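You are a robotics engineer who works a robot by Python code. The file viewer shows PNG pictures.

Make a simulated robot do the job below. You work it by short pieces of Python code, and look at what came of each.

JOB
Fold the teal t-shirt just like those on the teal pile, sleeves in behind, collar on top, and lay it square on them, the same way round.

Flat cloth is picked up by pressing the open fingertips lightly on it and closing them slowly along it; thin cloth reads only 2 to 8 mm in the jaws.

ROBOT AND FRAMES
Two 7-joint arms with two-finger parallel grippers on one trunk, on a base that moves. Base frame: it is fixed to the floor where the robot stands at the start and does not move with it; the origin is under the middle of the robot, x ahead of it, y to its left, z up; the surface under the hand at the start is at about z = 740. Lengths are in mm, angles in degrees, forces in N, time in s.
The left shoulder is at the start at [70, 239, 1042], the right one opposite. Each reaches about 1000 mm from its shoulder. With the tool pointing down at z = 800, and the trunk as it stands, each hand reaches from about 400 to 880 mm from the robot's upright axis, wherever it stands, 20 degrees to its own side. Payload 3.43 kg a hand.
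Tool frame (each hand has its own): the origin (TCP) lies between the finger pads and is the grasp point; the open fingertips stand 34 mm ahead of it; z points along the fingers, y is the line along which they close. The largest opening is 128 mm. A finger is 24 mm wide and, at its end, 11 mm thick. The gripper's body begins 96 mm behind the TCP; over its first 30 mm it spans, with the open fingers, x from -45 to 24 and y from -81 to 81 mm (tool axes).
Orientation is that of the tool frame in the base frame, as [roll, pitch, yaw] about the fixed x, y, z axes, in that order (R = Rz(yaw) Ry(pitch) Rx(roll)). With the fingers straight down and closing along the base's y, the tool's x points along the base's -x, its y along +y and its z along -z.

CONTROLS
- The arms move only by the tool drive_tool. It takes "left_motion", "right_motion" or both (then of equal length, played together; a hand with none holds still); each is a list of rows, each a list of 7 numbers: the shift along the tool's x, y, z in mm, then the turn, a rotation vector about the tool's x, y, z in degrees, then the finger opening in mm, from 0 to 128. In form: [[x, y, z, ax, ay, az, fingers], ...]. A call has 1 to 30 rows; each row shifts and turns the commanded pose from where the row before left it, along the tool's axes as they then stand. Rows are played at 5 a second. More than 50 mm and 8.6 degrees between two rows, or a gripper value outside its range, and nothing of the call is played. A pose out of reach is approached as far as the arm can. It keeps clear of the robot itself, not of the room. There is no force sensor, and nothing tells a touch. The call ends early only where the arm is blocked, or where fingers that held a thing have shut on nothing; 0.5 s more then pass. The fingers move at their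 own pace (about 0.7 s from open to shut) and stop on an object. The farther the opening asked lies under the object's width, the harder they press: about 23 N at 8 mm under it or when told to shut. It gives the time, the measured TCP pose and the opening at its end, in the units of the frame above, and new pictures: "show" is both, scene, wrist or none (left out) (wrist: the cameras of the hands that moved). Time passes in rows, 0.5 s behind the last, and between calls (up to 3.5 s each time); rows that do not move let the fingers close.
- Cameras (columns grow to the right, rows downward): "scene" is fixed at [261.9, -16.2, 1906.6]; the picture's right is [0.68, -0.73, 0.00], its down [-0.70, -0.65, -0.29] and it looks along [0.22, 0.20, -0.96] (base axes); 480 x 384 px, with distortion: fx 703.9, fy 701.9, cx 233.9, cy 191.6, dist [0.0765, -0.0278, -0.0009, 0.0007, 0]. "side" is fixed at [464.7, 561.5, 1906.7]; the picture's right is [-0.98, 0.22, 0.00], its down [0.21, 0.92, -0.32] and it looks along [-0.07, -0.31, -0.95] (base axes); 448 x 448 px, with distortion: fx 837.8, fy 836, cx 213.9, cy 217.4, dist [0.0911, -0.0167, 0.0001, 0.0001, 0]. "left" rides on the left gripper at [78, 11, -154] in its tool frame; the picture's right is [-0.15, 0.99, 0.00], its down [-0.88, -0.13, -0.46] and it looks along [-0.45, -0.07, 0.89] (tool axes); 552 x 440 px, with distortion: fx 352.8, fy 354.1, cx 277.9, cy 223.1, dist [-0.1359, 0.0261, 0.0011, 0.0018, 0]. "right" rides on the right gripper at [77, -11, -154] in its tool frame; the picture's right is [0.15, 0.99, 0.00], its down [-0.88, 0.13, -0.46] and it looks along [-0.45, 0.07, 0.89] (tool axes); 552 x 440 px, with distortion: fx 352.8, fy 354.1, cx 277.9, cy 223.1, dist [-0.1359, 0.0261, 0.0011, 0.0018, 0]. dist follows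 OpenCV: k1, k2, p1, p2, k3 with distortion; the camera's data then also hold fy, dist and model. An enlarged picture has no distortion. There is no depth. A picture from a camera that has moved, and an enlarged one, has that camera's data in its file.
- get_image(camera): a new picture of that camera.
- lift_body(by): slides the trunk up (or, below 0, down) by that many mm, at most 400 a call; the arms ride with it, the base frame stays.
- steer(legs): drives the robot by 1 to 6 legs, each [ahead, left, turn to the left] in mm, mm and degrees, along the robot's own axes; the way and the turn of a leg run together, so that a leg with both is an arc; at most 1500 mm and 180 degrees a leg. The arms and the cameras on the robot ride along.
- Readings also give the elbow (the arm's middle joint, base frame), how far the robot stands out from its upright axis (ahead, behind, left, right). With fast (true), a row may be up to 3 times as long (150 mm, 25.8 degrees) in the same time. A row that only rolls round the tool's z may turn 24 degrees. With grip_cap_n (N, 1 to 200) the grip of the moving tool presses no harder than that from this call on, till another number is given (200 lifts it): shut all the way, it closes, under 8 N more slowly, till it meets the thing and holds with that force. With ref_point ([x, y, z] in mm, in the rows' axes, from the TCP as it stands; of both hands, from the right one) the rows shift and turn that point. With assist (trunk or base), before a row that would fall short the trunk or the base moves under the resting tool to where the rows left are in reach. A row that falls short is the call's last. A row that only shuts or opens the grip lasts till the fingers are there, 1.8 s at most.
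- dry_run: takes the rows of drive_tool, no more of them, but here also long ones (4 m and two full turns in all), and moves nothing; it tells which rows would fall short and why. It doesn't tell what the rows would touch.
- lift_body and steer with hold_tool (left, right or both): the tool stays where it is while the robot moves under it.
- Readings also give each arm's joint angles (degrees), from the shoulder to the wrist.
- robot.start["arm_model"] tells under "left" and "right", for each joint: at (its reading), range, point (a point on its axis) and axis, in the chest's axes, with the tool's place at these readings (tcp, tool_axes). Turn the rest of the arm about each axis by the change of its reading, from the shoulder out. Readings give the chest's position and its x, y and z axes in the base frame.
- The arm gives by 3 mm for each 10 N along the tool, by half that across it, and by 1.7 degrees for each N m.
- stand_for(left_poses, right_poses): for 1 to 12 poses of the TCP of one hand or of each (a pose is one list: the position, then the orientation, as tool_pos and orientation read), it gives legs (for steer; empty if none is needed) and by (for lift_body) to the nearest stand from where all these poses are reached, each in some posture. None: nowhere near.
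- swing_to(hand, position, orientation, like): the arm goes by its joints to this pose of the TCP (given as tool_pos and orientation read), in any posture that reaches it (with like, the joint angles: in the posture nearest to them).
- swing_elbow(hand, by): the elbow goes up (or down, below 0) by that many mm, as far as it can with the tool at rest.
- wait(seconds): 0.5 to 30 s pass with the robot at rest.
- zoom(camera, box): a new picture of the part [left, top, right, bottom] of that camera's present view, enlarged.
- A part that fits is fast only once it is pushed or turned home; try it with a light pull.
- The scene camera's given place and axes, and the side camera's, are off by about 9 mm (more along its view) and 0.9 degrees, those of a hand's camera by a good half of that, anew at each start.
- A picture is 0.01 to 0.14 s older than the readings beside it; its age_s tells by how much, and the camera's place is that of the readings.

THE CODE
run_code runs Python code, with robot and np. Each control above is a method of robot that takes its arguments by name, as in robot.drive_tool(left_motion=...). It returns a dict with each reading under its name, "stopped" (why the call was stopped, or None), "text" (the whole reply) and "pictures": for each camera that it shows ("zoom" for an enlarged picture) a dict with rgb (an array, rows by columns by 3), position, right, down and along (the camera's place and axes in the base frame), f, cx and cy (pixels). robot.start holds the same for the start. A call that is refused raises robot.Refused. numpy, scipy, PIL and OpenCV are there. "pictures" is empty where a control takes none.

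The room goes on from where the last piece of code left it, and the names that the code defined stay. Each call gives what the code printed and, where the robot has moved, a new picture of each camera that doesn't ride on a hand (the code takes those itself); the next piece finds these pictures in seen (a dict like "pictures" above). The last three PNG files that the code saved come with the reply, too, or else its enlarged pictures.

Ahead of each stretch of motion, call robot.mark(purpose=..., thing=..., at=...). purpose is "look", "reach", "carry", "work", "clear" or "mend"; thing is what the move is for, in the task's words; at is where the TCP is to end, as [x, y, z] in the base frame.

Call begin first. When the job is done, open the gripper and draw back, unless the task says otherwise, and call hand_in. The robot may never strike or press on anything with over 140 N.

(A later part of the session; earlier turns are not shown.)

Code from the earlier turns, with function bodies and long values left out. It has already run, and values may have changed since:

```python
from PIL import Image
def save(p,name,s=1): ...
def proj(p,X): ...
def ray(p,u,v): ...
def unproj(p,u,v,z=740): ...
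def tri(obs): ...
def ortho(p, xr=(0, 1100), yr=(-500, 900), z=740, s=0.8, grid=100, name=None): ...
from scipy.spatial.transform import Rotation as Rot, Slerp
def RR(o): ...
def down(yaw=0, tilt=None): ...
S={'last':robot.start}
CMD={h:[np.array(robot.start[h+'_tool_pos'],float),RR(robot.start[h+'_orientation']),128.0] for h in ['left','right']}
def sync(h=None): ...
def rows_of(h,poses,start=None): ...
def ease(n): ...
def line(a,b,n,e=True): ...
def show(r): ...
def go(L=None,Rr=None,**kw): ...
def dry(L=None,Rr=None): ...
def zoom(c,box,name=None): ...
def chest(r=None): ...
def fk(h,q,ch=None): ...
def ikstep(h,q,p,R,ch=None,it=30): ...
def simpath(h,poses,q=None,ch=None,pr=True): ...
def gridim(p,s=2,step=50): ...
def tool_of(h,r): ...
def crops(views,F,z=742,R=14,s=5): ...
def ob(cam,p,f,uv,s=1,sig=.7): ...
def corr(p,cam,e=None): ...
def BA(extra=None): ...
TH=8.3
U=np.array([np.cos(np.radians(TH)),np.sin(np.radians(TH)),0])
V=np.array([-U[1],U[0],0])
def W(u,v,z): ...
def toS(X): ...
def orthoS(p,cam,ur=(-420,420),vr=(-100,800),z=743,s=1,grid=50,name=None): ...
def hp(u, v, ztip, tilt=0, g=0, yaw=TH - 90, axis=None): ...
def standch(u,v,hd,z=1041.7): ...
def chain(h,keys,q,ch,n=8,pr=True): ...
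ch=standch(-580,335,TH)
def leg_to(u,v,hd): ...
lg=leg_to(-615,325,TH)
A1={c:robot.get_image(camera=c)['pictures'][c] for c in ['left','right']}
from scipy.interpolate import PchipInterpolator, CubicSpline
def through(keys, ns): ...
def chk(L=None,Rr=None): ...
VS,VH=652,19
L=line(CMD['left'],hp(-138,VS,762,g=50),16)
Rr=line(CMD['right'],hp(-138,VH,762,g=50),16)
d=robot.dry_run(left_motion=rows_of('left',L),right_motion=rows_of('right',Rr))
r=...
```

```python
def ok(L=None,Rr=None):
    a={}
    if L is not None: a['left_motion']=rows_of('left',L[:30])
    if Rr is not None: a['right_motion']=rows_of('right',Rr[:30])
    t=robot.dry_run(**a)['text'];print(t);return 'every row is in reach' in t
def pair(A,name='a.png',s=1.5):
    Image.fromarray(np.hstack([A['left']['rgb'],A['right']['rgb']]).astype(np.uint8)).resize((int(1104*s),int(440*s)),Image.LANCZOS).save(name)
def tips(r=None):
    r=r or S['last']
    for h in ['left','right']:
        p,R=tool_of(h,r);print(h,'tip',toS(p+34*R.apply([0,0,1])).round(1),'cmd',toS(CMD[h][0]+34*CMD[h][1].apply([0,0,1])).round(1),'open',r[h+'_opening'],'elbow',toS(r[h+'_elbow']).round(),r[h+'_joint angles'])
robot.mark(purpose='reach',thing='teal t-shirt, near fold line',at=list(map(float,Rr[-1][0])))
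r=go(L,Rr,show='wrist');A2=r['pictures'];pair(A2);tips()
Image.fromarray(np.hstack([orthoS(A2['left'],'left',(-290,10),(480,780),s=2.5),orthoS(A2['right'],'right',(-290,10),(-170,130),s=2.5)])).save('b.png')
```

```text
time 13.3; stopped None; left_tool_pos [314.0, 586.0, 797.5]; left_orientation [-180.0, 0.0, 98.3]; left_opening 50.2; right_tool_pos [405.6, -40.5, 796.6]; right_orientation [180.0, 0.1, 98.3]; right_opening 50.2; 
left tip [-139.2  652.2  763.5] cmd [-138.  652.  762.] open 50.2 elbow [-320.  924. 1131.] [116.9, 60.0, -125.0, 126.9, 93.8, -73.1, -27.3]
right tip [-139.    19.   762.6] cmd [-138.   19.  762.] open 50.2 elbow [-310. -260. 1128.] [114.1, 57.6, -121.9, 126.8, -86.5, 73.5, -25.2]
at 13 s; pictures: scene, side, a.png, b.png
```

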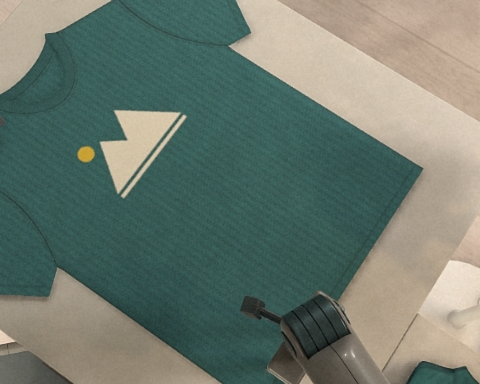

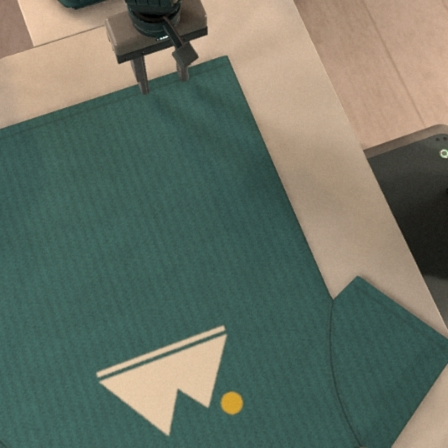

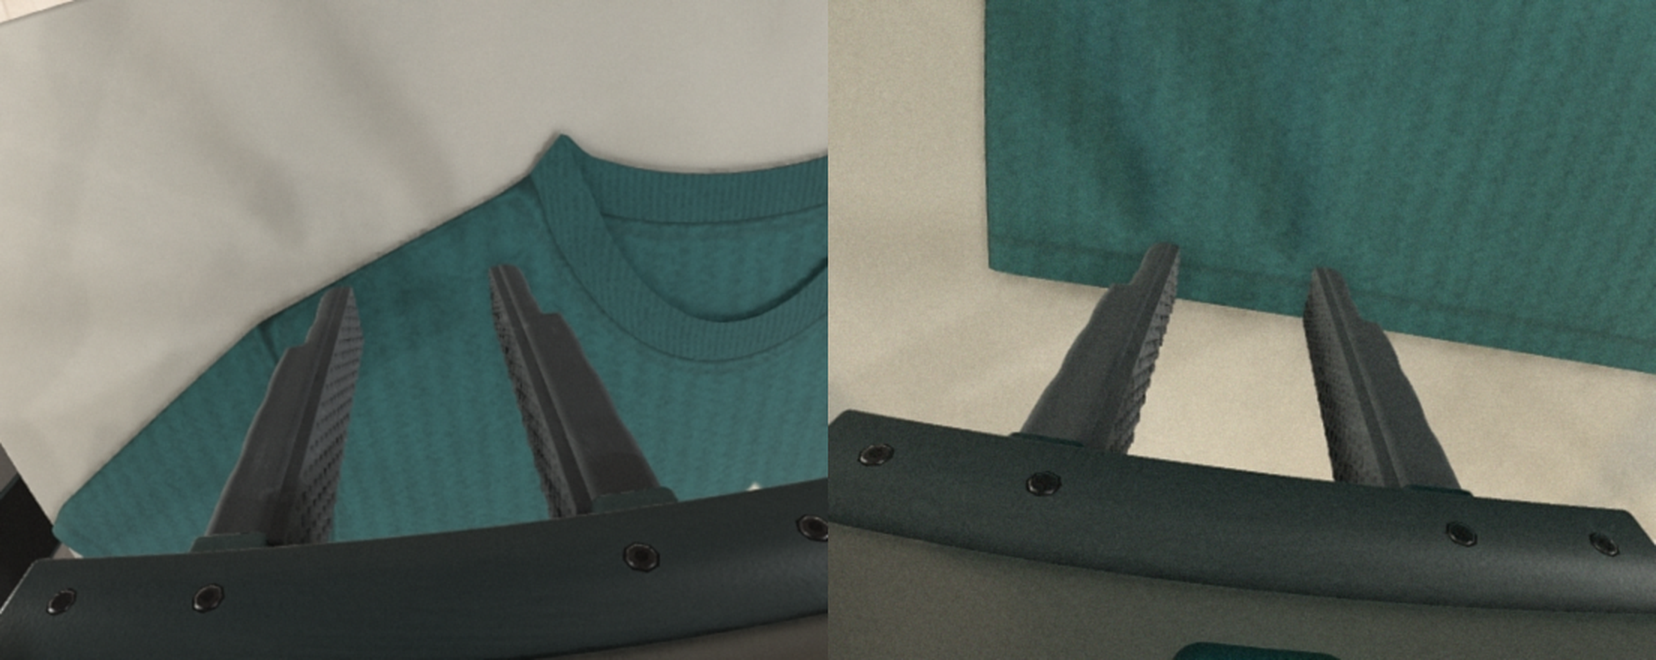

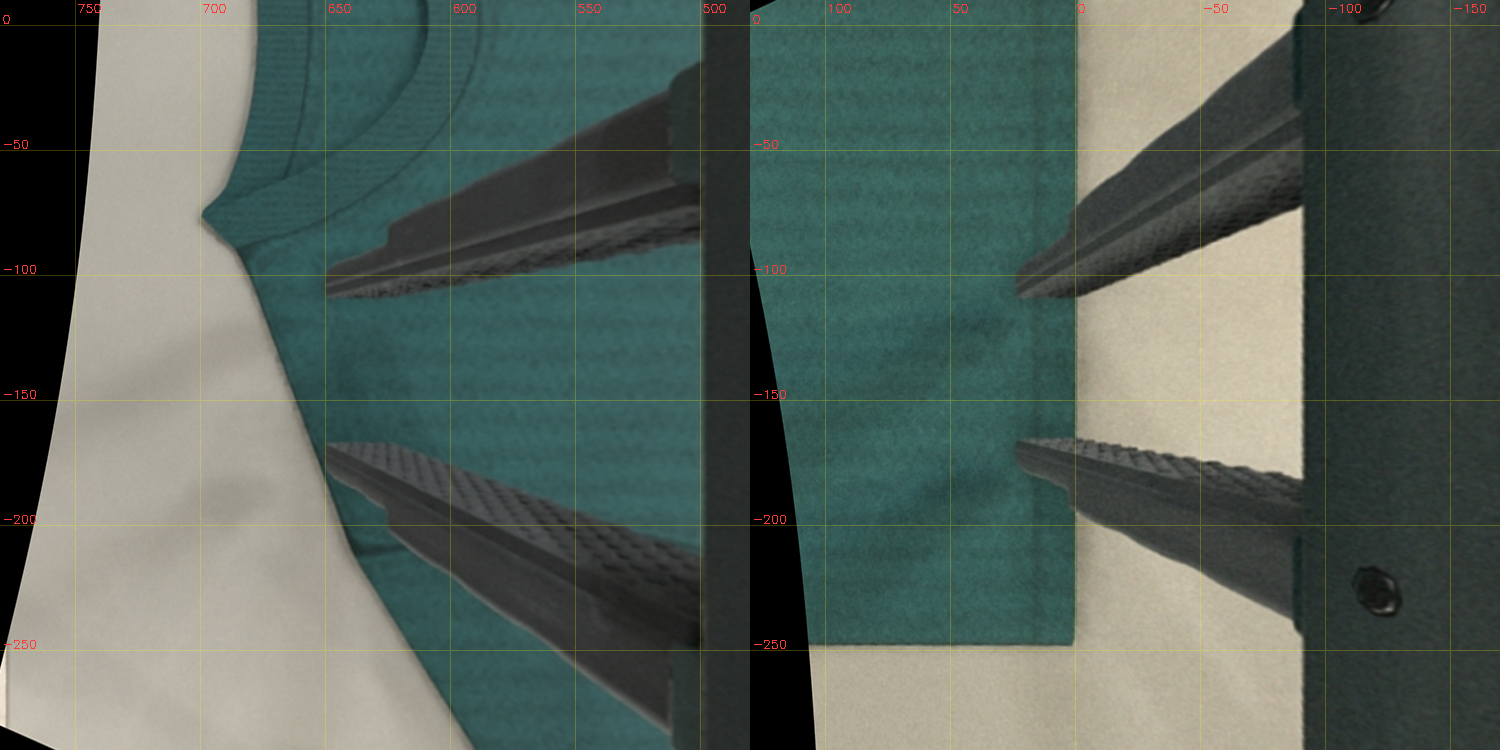

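```python
VS=650
L=[hp(-138,VS,z,g=50) for z in (752,745,740,738)];Rr=[hp(-138,VH,z,g=50) for z in (752,745,740,738)]
robot.mark(purpose='reach',thing='teal t-shirt, near fold line',at=list(map(float,Rr[-1][0])))
r=go(L,Rr,show='wrist');A3=r['pictures'];pair(A3);tips()
```

```text
time 14.4; stopped None; left_tool_pos [314.4, 583.9, 775.4]; left_orientation [-180.0, 0.1, 98.3]; left_opening 50.2; right_tool_pos [405.2, -40.7, 776.6]; right_orientation [179.8, 0.1, 98.4]; right_opening 50.2; 
left tip [-139.1  650.   741.4] cmd [-138.  650.  738.] open 50.2 elbow [-313.  924. 1111.] [111.1, 60.3, -122.1, 126.6, 90.2, -72.9, -26.2]
right tip [-139.3   18.8  742.6] cmd [-138.   19.  738.] open 50.2 elbow [-304. -259. 1119.] [111.5, 57.3, -122.8, 126.7, -89.5, 71.7, -24.4]
at 14 s; pictures: scene, side, a.png
```

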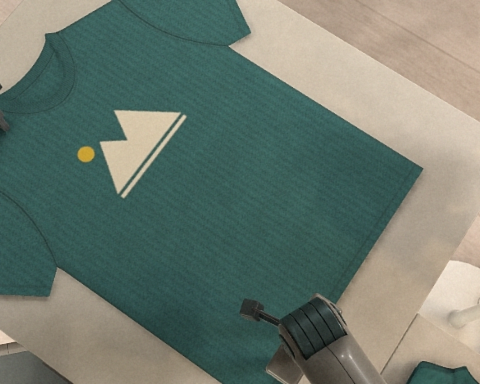

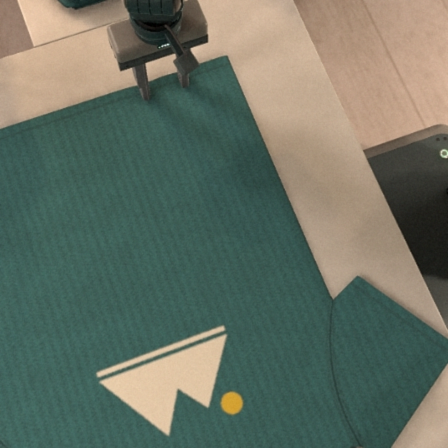

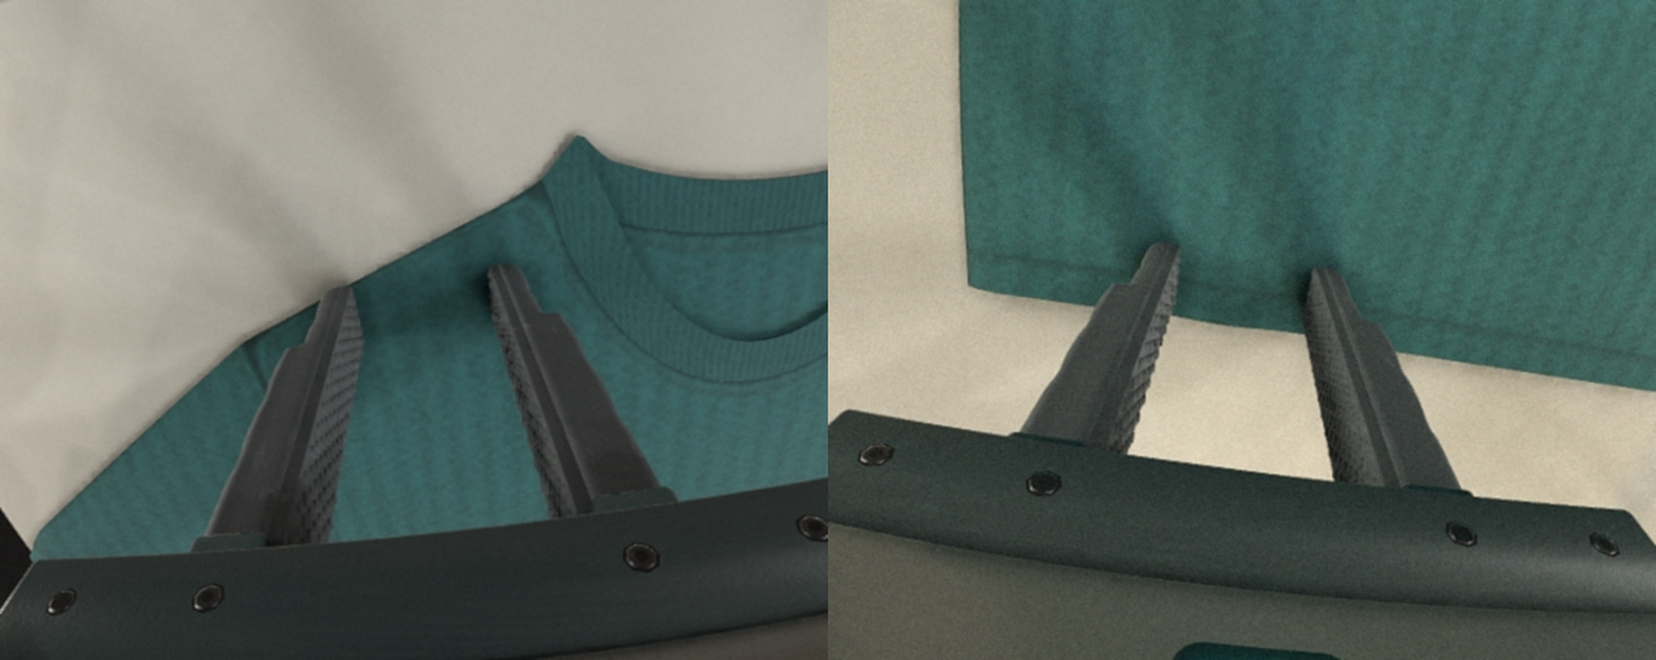

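```python
gs=[44,38,32,26,20,14,8,0,0]
L=[hp(-138,VS,737.5,g=g) for g in gs];Rr=[hp(-138,VH,739,g=g) for g in gs]
robot.mark(purpose='work',thing='teal t-shirt, pinch near fold line',at=list(map(float,Rr[-1][0])))
r=go(L,Rr,show='wrist');A3=r['pictures'];pair(A3);tips()
zoom('side',[110,40,240,140],'b.png');
```

```text
time 22.0; stopped None; left_tool_pos [314.8, 583.8, 775.4]; left_orientation [179.8, 0.3, 98.2]; left_opening 8.1; right_tool_pos [405.7, -40.6, 776.8]; right_orientation [179.8, -0.4, 98.4]; right_opening 8.7; 
left tip [-138.6  649.7  741.4] cmd [-138.   650.   737.5] open 8.1 elbow [-315.  925. 1110.] [111.0, 60.5, -121.9, 126.7, 90.1, -72.8, -26.3]
right tip [-138.8   19.1  742.8] cmd [-138.   19.  739.] open 8.7 elbow [-307. -260. 1118.] [111.5, 57.6, -122.5, 126.6, -89.3, 71.5, -24.8]
at 22 s; pictures: scene, side, a.png, b.png
```

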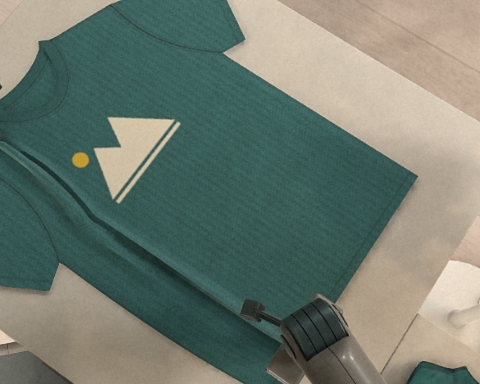

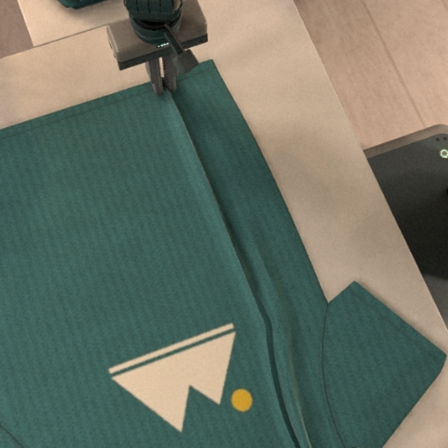

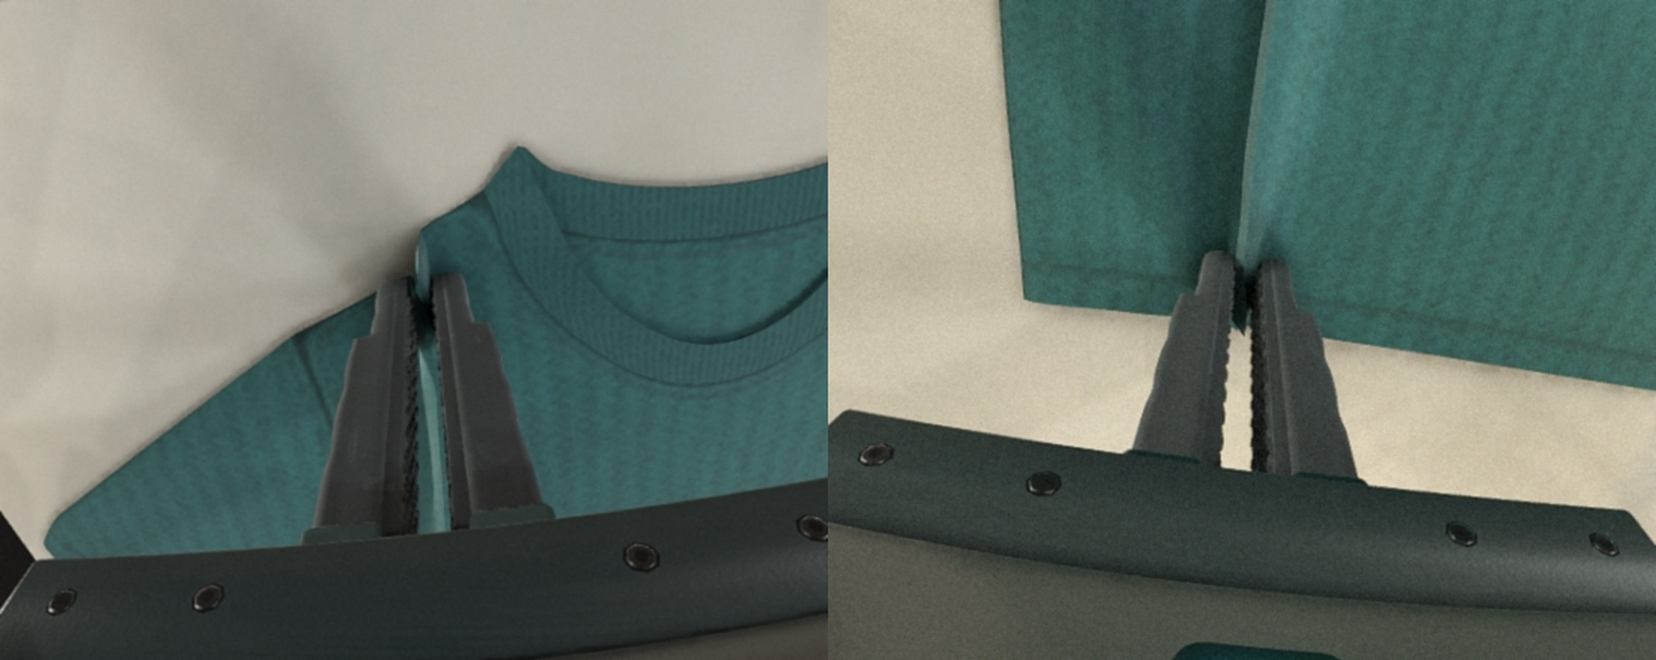

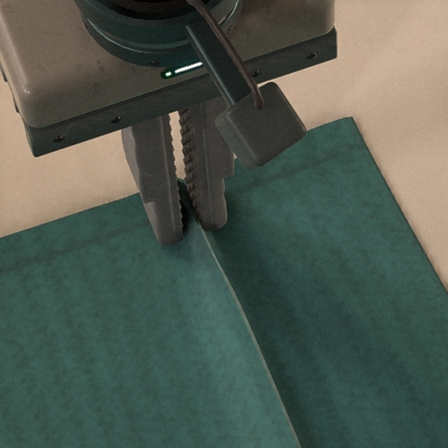

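```python
def arc(u0,z0,u1,z1,n,v0,v1,t0=0,t1=0,pw=1.0):
    out=[]
    for t in ease(n):
        out.append(hp(u0+(u1-u0)*t**pw,v0+(v1-v0)*min(1,3*t),z0+(z1-z0)*t,t0+(t1-t0)*t))
    return out
L=arc(-138,738,62,990,14,VS,VS+2,pw=1.3);Rr=arc(-138,739,62,990,14,VH,VH-2,pw=1.3)
chk(L,Rr)
robot.mark(purpose='work',thing='teal t-shirt, fold near side behind',at=list(map(float,Rr[-1][0])))
r=go(L,Rr,show='wrist');A3=r['pictures'];pair(A3);tips()
def fixed(name='b.png',s=2):
    a=robot.get_image(camera='scene')['pictures']['scene'];b=robot.get_image(camera='side')['pictures']['side']
    im=np.zeros((448,928,3),np.uint8);im[:384,:480]=a['rgb'];im[:,480:]=b['rgb']
    Image.fromarray(im).resize((int(928*s),int(448*s)),Image.LANCZOS).save(name);return a,b
fixed();
```

```text
left 14 step 29.5 0.0 elbow v 809.0 921.0 q [ 111.   39. -122.   75.   91.  -95.  -57.] [ 121.   60. -112.  125.  113.  -73.  -28.]
right 14 step 29.5 0.0 elbow v -257.0 -145.0 q [ 112.   36. -122.   75.  -88.   72.  -56.] [ 122.   57. -112.  125.  -65.   94.  -25.]
time 25.4; stopped None; left_tool_pos [512.7, 614.3, 1025.4]; left_orientation [179.9, -0.2, 98.2]; left_opening 4.0; right_tool_pos [604.1, -14.1, 1024.5]; right_orientation [179.8, 0.1, 98.3]; right_opening 4.7; 
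left tip [ 61.5 651.6 991.4] cmd [ 62. 652. 990.] open 4.0 elbow [-237.  813. 1217.] [122.2, 39.2, -111.3, 76.4, 113.3, -95.8, -56.0]
right tip [ 61.3  16.4 990.5] cmd [ 62.  17. 990.] open 4.7 elbow [-238. -148. 1224.] [122.8, 37.2, -112.9, 76.3, -65.1, 94.1, -55.6]
at 26 s; pictures: scene, side, a.png, b.png
```

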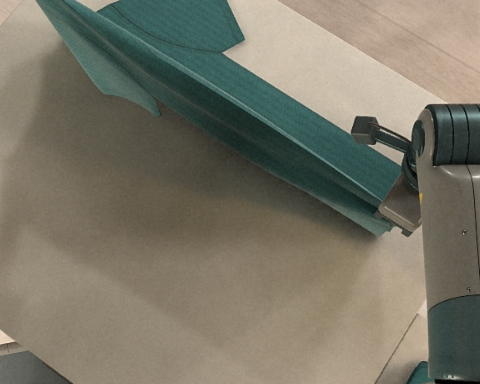

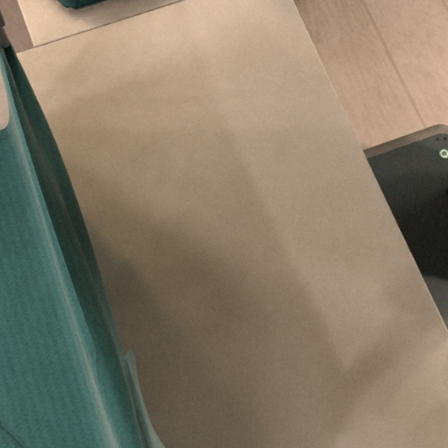

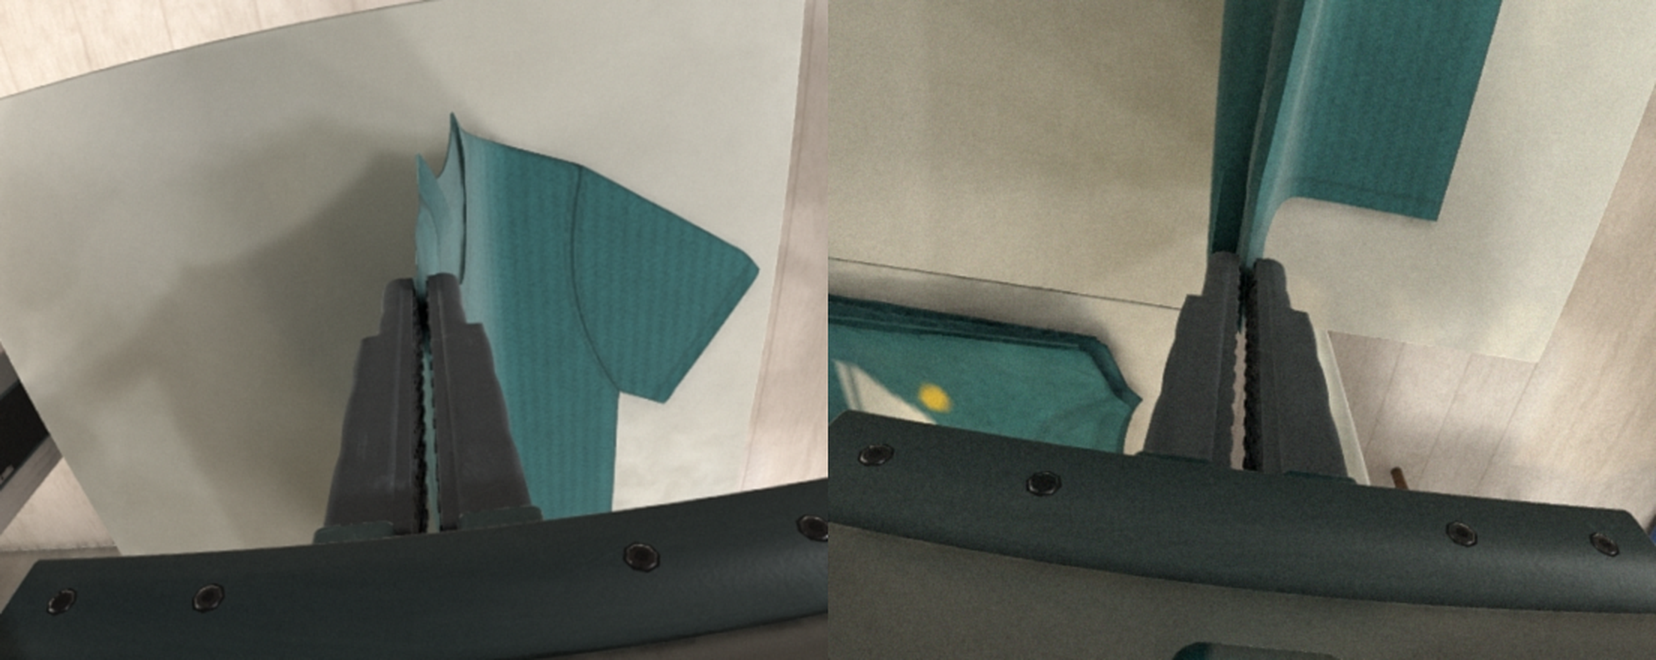

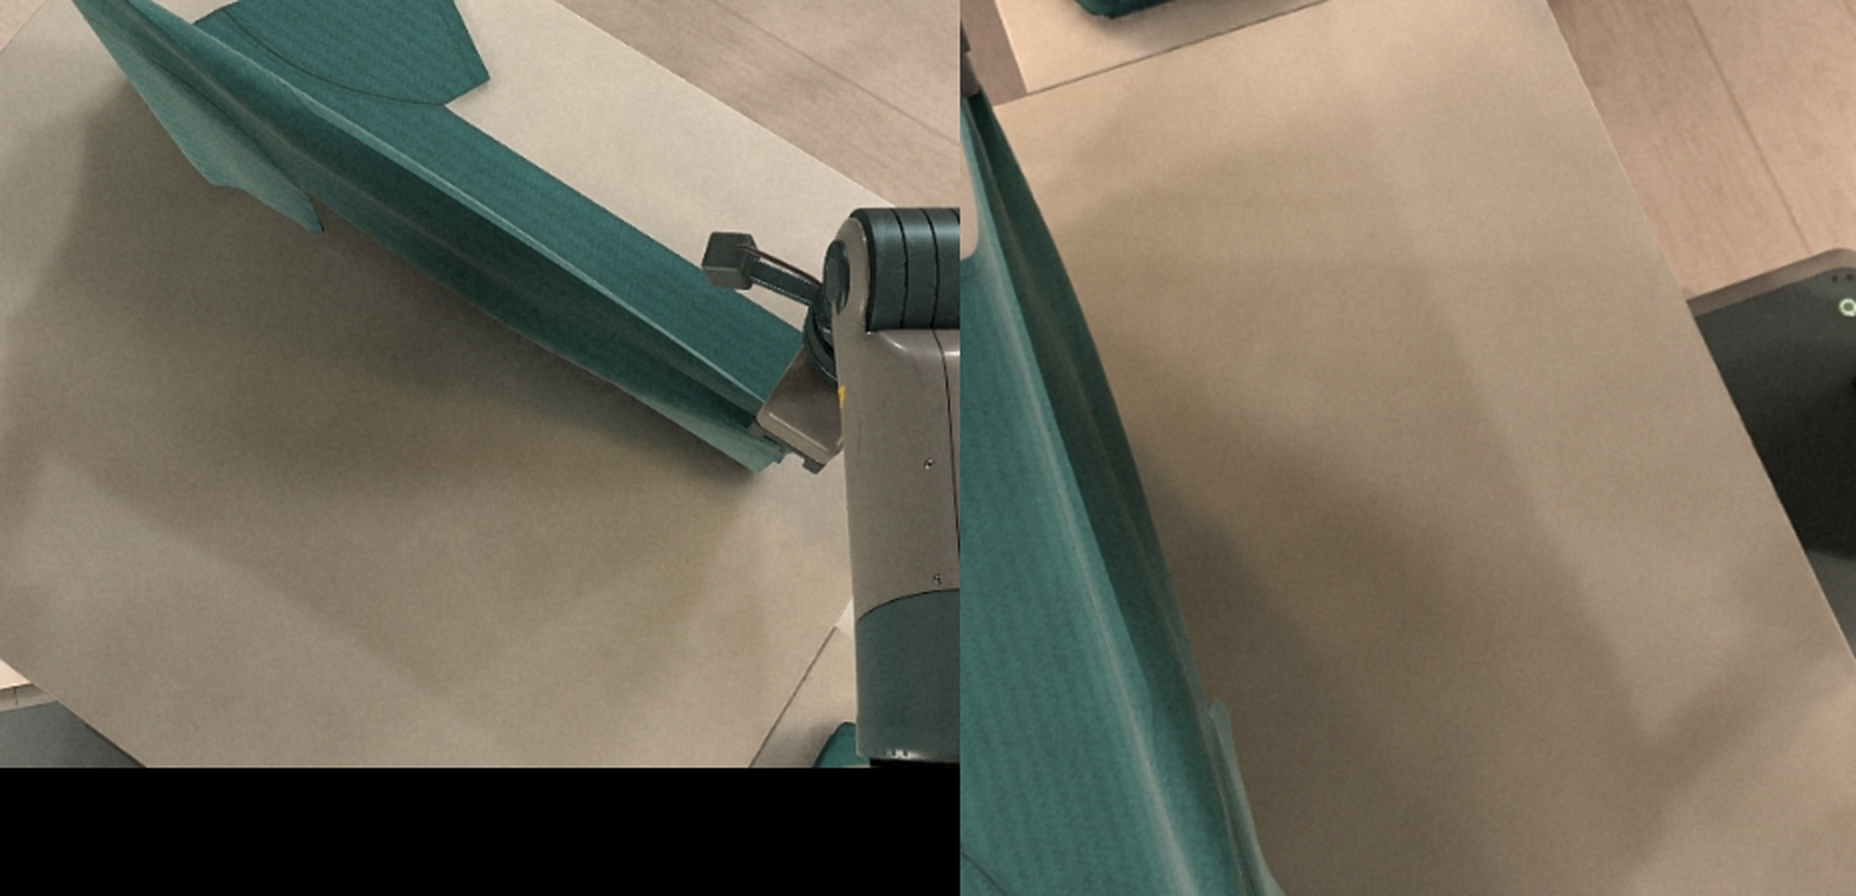

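```python
za=zoom('scene',[20,0,200,144]);zb=zoom('scene',[300,150,440,262]);zc=zoom('right',[230,90,350,210]);zd=zoom('left',[230,60,350,210])
def tile(ps,name='a.png',cols=2,s=1.5):
    ims=[np.asarray(p['rgb']).astype(np.uint8) for p in ps];H=max(i.shape[0] for i in ims);Wd=max(i.shape[1] for i in ims)
    rows=(len(ims)+cols-1)//cols;o=np.zeros((H*rows,Wd*cols,3),np.uint8)
    for k,i in enumerate(ims): o[k//cols*H:k//cols*H+i.shape[0],k%cols*Wd:k%cols*Wd+i.shape[1]]=i
    Image.fromarray(o).resize((int(o.shape[1]*s),int(o.shape[0]*s)),Image.LANCZOS).save(name)
tile([za,zb,zc,zd])
sc=corr(robot.get_image(camera='scene')['pictures']['scene'],'scene');sd=corr(robot.get_image(camera='side')['pictures']['side'],'side')
X,e=tri([(sc,160,116),(sd,130,351)]);print(toS(X),e)
def onplane(p,px,py,u):
    o,d=ray(p,px,py);t=(u-toS(o)[0])/(d@U);return toS(o+t*d)
for px in [(104,91),(380,236),(160,116)]: print(px,[onplane(sc,*px,u).round() for u in (40,50,60)])
```

```text
[ 38.30233283 403.84249799 840.48249278] [np.float64(0.12284602657491618), np.float64(0.1228460265748614)]
(104, 91) [array([ 40., 534., 773.]), array([ 50., 549., 737.]), array([ 60., 564., 701.])]
(380, 236) [array([ 40.,   8., 934.]), array([ 50.,   6., 903.]), array([ 60.,   5., 872.])]
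(160, 116) [array([ 40., 406., 834.]), array([ 50., 417., 800.]), array([ 60., 428., 766.])]
at 27 s; pictures: a.png
```

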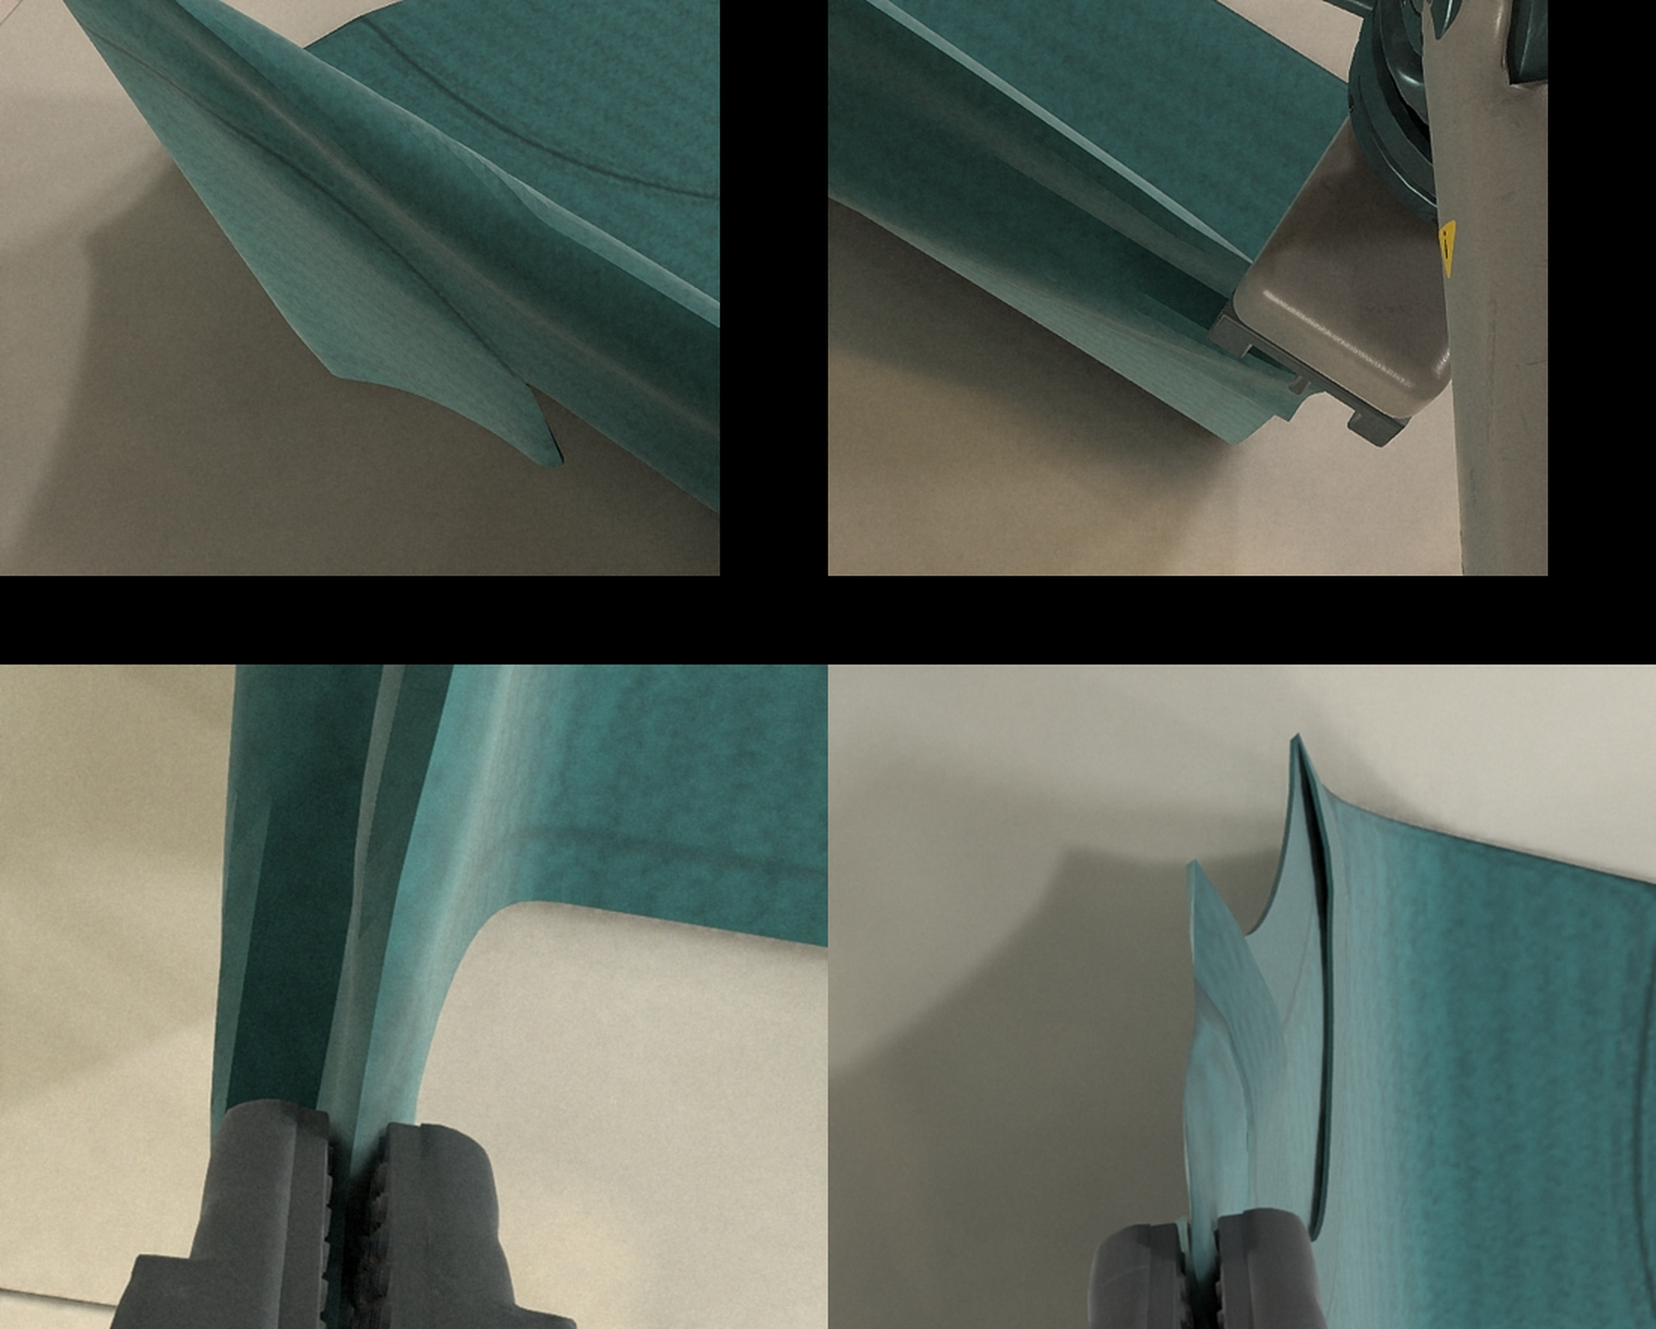

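```python
def laypath(pts,v,ns):
    return through([hp(u,v,z,t) for u,z,t in pts],ns)
pts=[(62,990,0),(25,967,0),(-20,932,-1),(-85,864,-4),(-140,814,-8),(-184,770,-12),(-204,751,-14)]
ns=[3,3,4,4,3,3]
L=laypath(pts,VS+2,ns);Rr=laypath(pts,VH-2,ns)
chk(L,Rr)
if ok(L,Rr):
    robot.mark(purpose='work',thing='teal t-shirt, fold near side behind',at=list(map(float,Rr[-1][0])))
    r=go(L,Rr,show='wrist');A3=r['pictures'];pair(A3);tips();a,b=fixed()
```

```text
left 20 step 24.9 1.5 elbow v 819.0 962.0 q [ 113.   41. -124.   79.   70.  -95.  -55.] [ 123.   71. -112.  148.  113.  -74.  -11.]
right 20 step 24.9 1.5 elbow v -296.0 -155.0 q [ 115.   38. -126.   79. -111.   73.  -54.] [ 124.   66. -113.  148.  -65.   93.   -6.]
left hand would fall short: row 18, 19, 20 (row 18: joint 4 at its end (1 is at the shoulder); short by 12.0 mm and 1.0 degrees; the last pose is in reach with the trunk moved by 100.0 mm; with assist the robot looks for a place from which the rows are in reach)
right hand would fall short: row 18, 19, 20 (row 18: joint 4 at its end (1 is at the shoulder); short by 12.0 mm and 1.0 degrees; the last pose is in reach with the trunk moved by 100.0 mm; with assist the robot looks for a place from which the rows are in reach)
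at 27 s; pictures: scene, side
```

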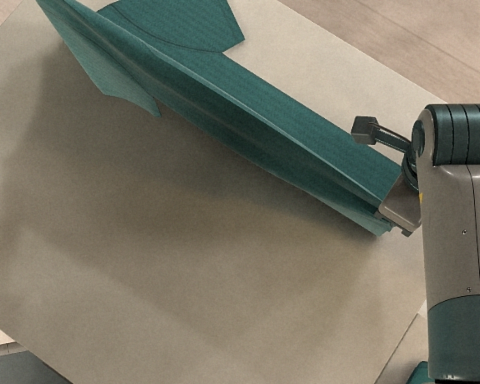

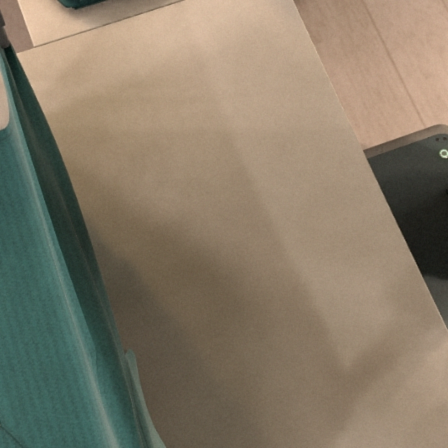

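```python
pts=[(62,990,0),(26,967,0),(-18,932,0),(-80,866,-1),(-134,815,-2),(-177,770,-3),(-195,750,-3)]
L=laypath(pts,VS+2,ns);Rr=laypath(pts,VH-2,ns)
chk(L,Rr)
if ok(L,Rr):
    robot.mark(purpose='work',thing='teal t-shirt, fold near side behind',at=list(map(float,Rr[-1][0])))
    r=go(L,Rr,show='wrist');A3=r['pictures'];pair(A3);tips();a,b=fixed()
```

```text
left 20 step 23.7 0.4 elbow v 819.0 946.0 q [ 114.   41. -123.   79.   85.  -95.  -55.] [ 123.   67. -112.  138.  113.  -75.  -20.]
right 20 step 23.7 0.4 elbow v -281.0 -155.0 q [ 115.   38. -125.   79.  -95.   72.  -54.] [ 124.   62. -113.  139.  -65.   93.  -16.]
every row is in reach
time 31.0; stopped None; left_tool_pos [256.8, 577.7, 785.5]; left_orientation [176.7, -0.1, 98.2]; left_opening 4.0; right_tool_pos [347.8, -51.2, 785.1]; right_orientation [177.1, -0.1, 98.2]; right_opening 4.7; 
left tip [-195.1  652.3  751.6] cmd [-195.  652.  750.] open 4.0 elbow [-354.  949. 1102.] [113.4, 66.7, -121.9, 139.1, 84.8, -75.4, -18.8]
right tip [-196.    16.8  751.1] cmd [-195.   17.  750.] open 4.7 elbow [-341. -282. 1116.] [114.9, 63.0, -124.3, 138.9, -94.6, 73.0, -16.6]
at 31 s; pictures: scene, side, a.png, b.png
```

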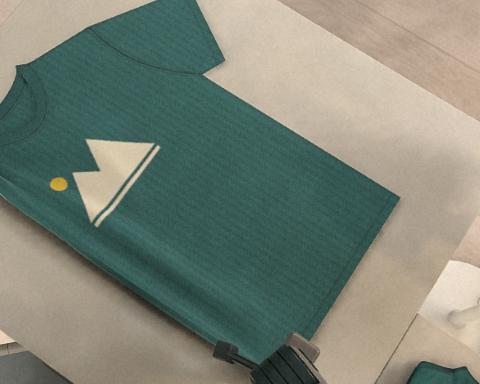

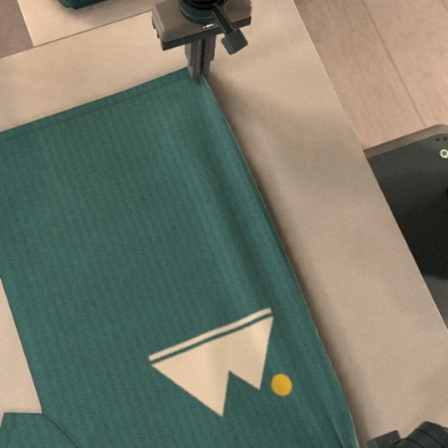

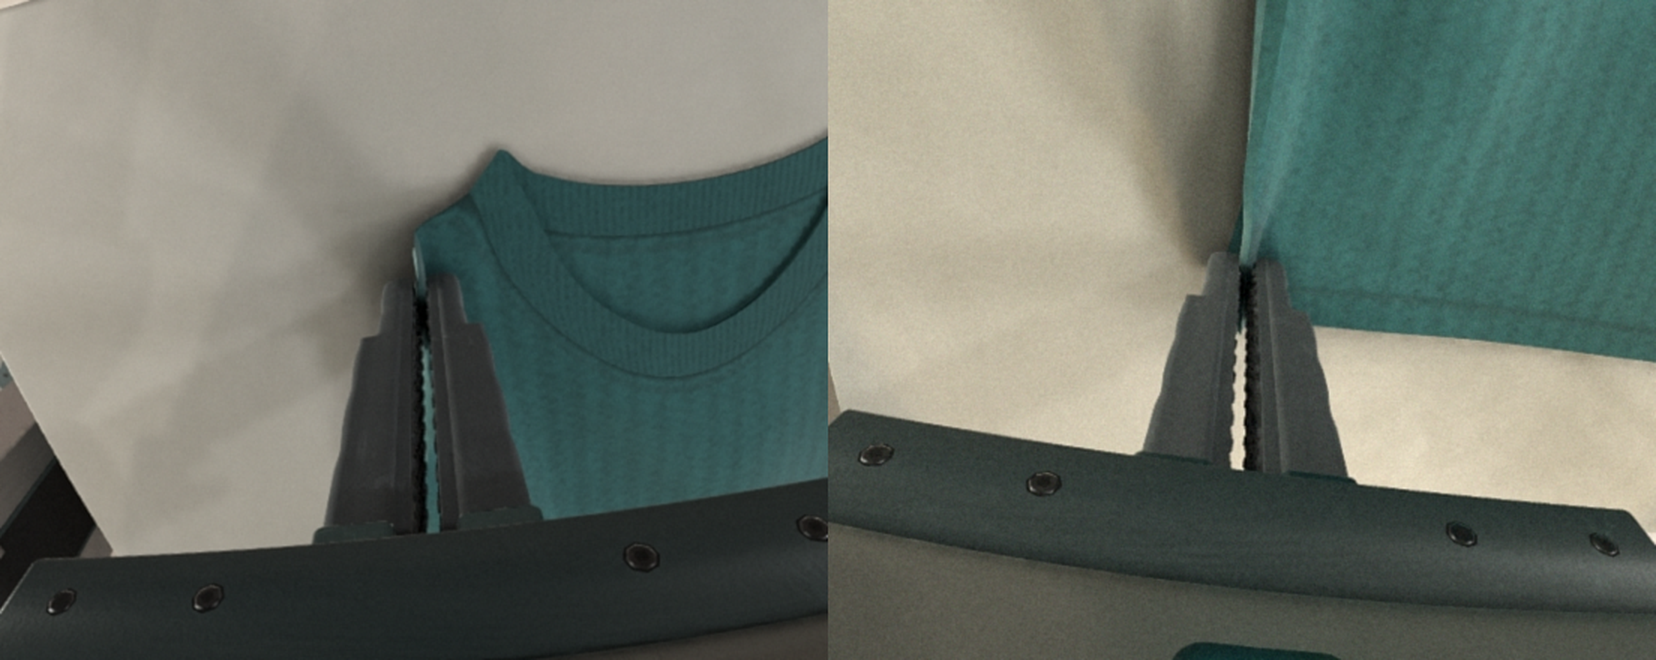

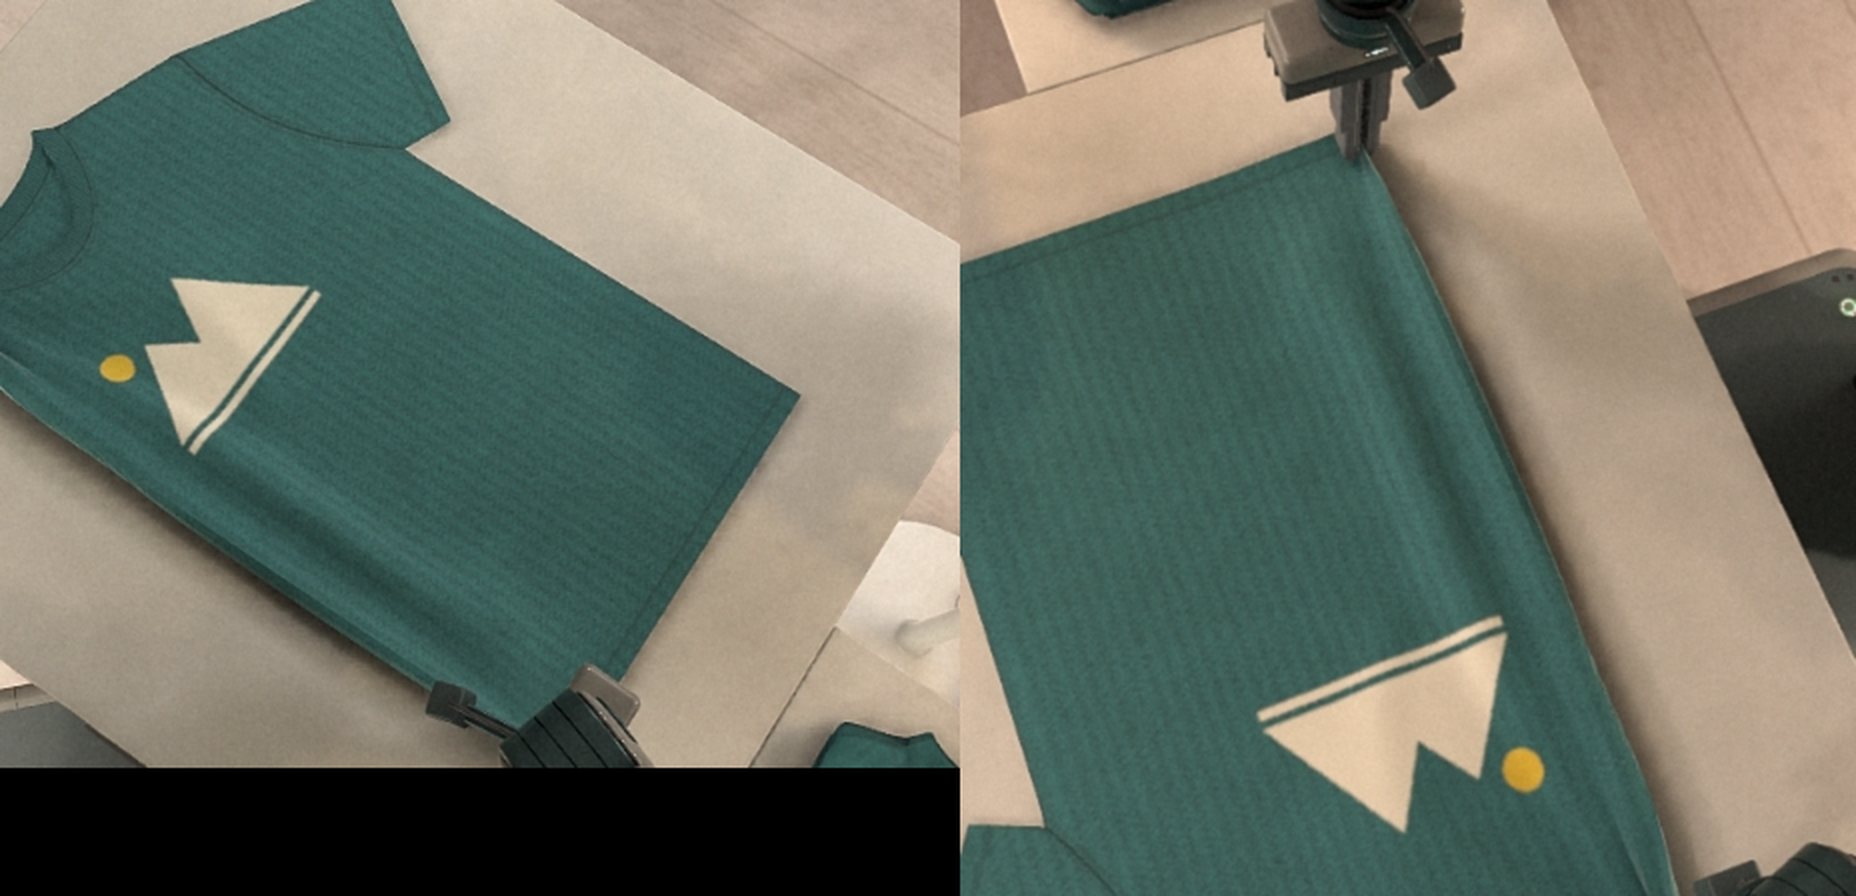

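```python
def enh(im,k=2.2):
    g=im.astype(float);m=np.median(g[(g[...,1]>g[...,0]*1.25)],axis=0)
    return np.clip((g-m)*k+m*1.25,0,255).astype(np.uint8)
za=zoom('scene',[0,90,340,384]);zb=zoom('side',[20,40,400,448])
Image.fromarray(np.vstack([enh(orthoS(za,'scene',(-260,120),(-50,750),z=748,s=1.8)),enh(orthoS(zb,'side',(-260,120),(-50,750),z=748,s=1.8))])).save('a.png')
```

```text
at 31 s; pictures: a.png
```

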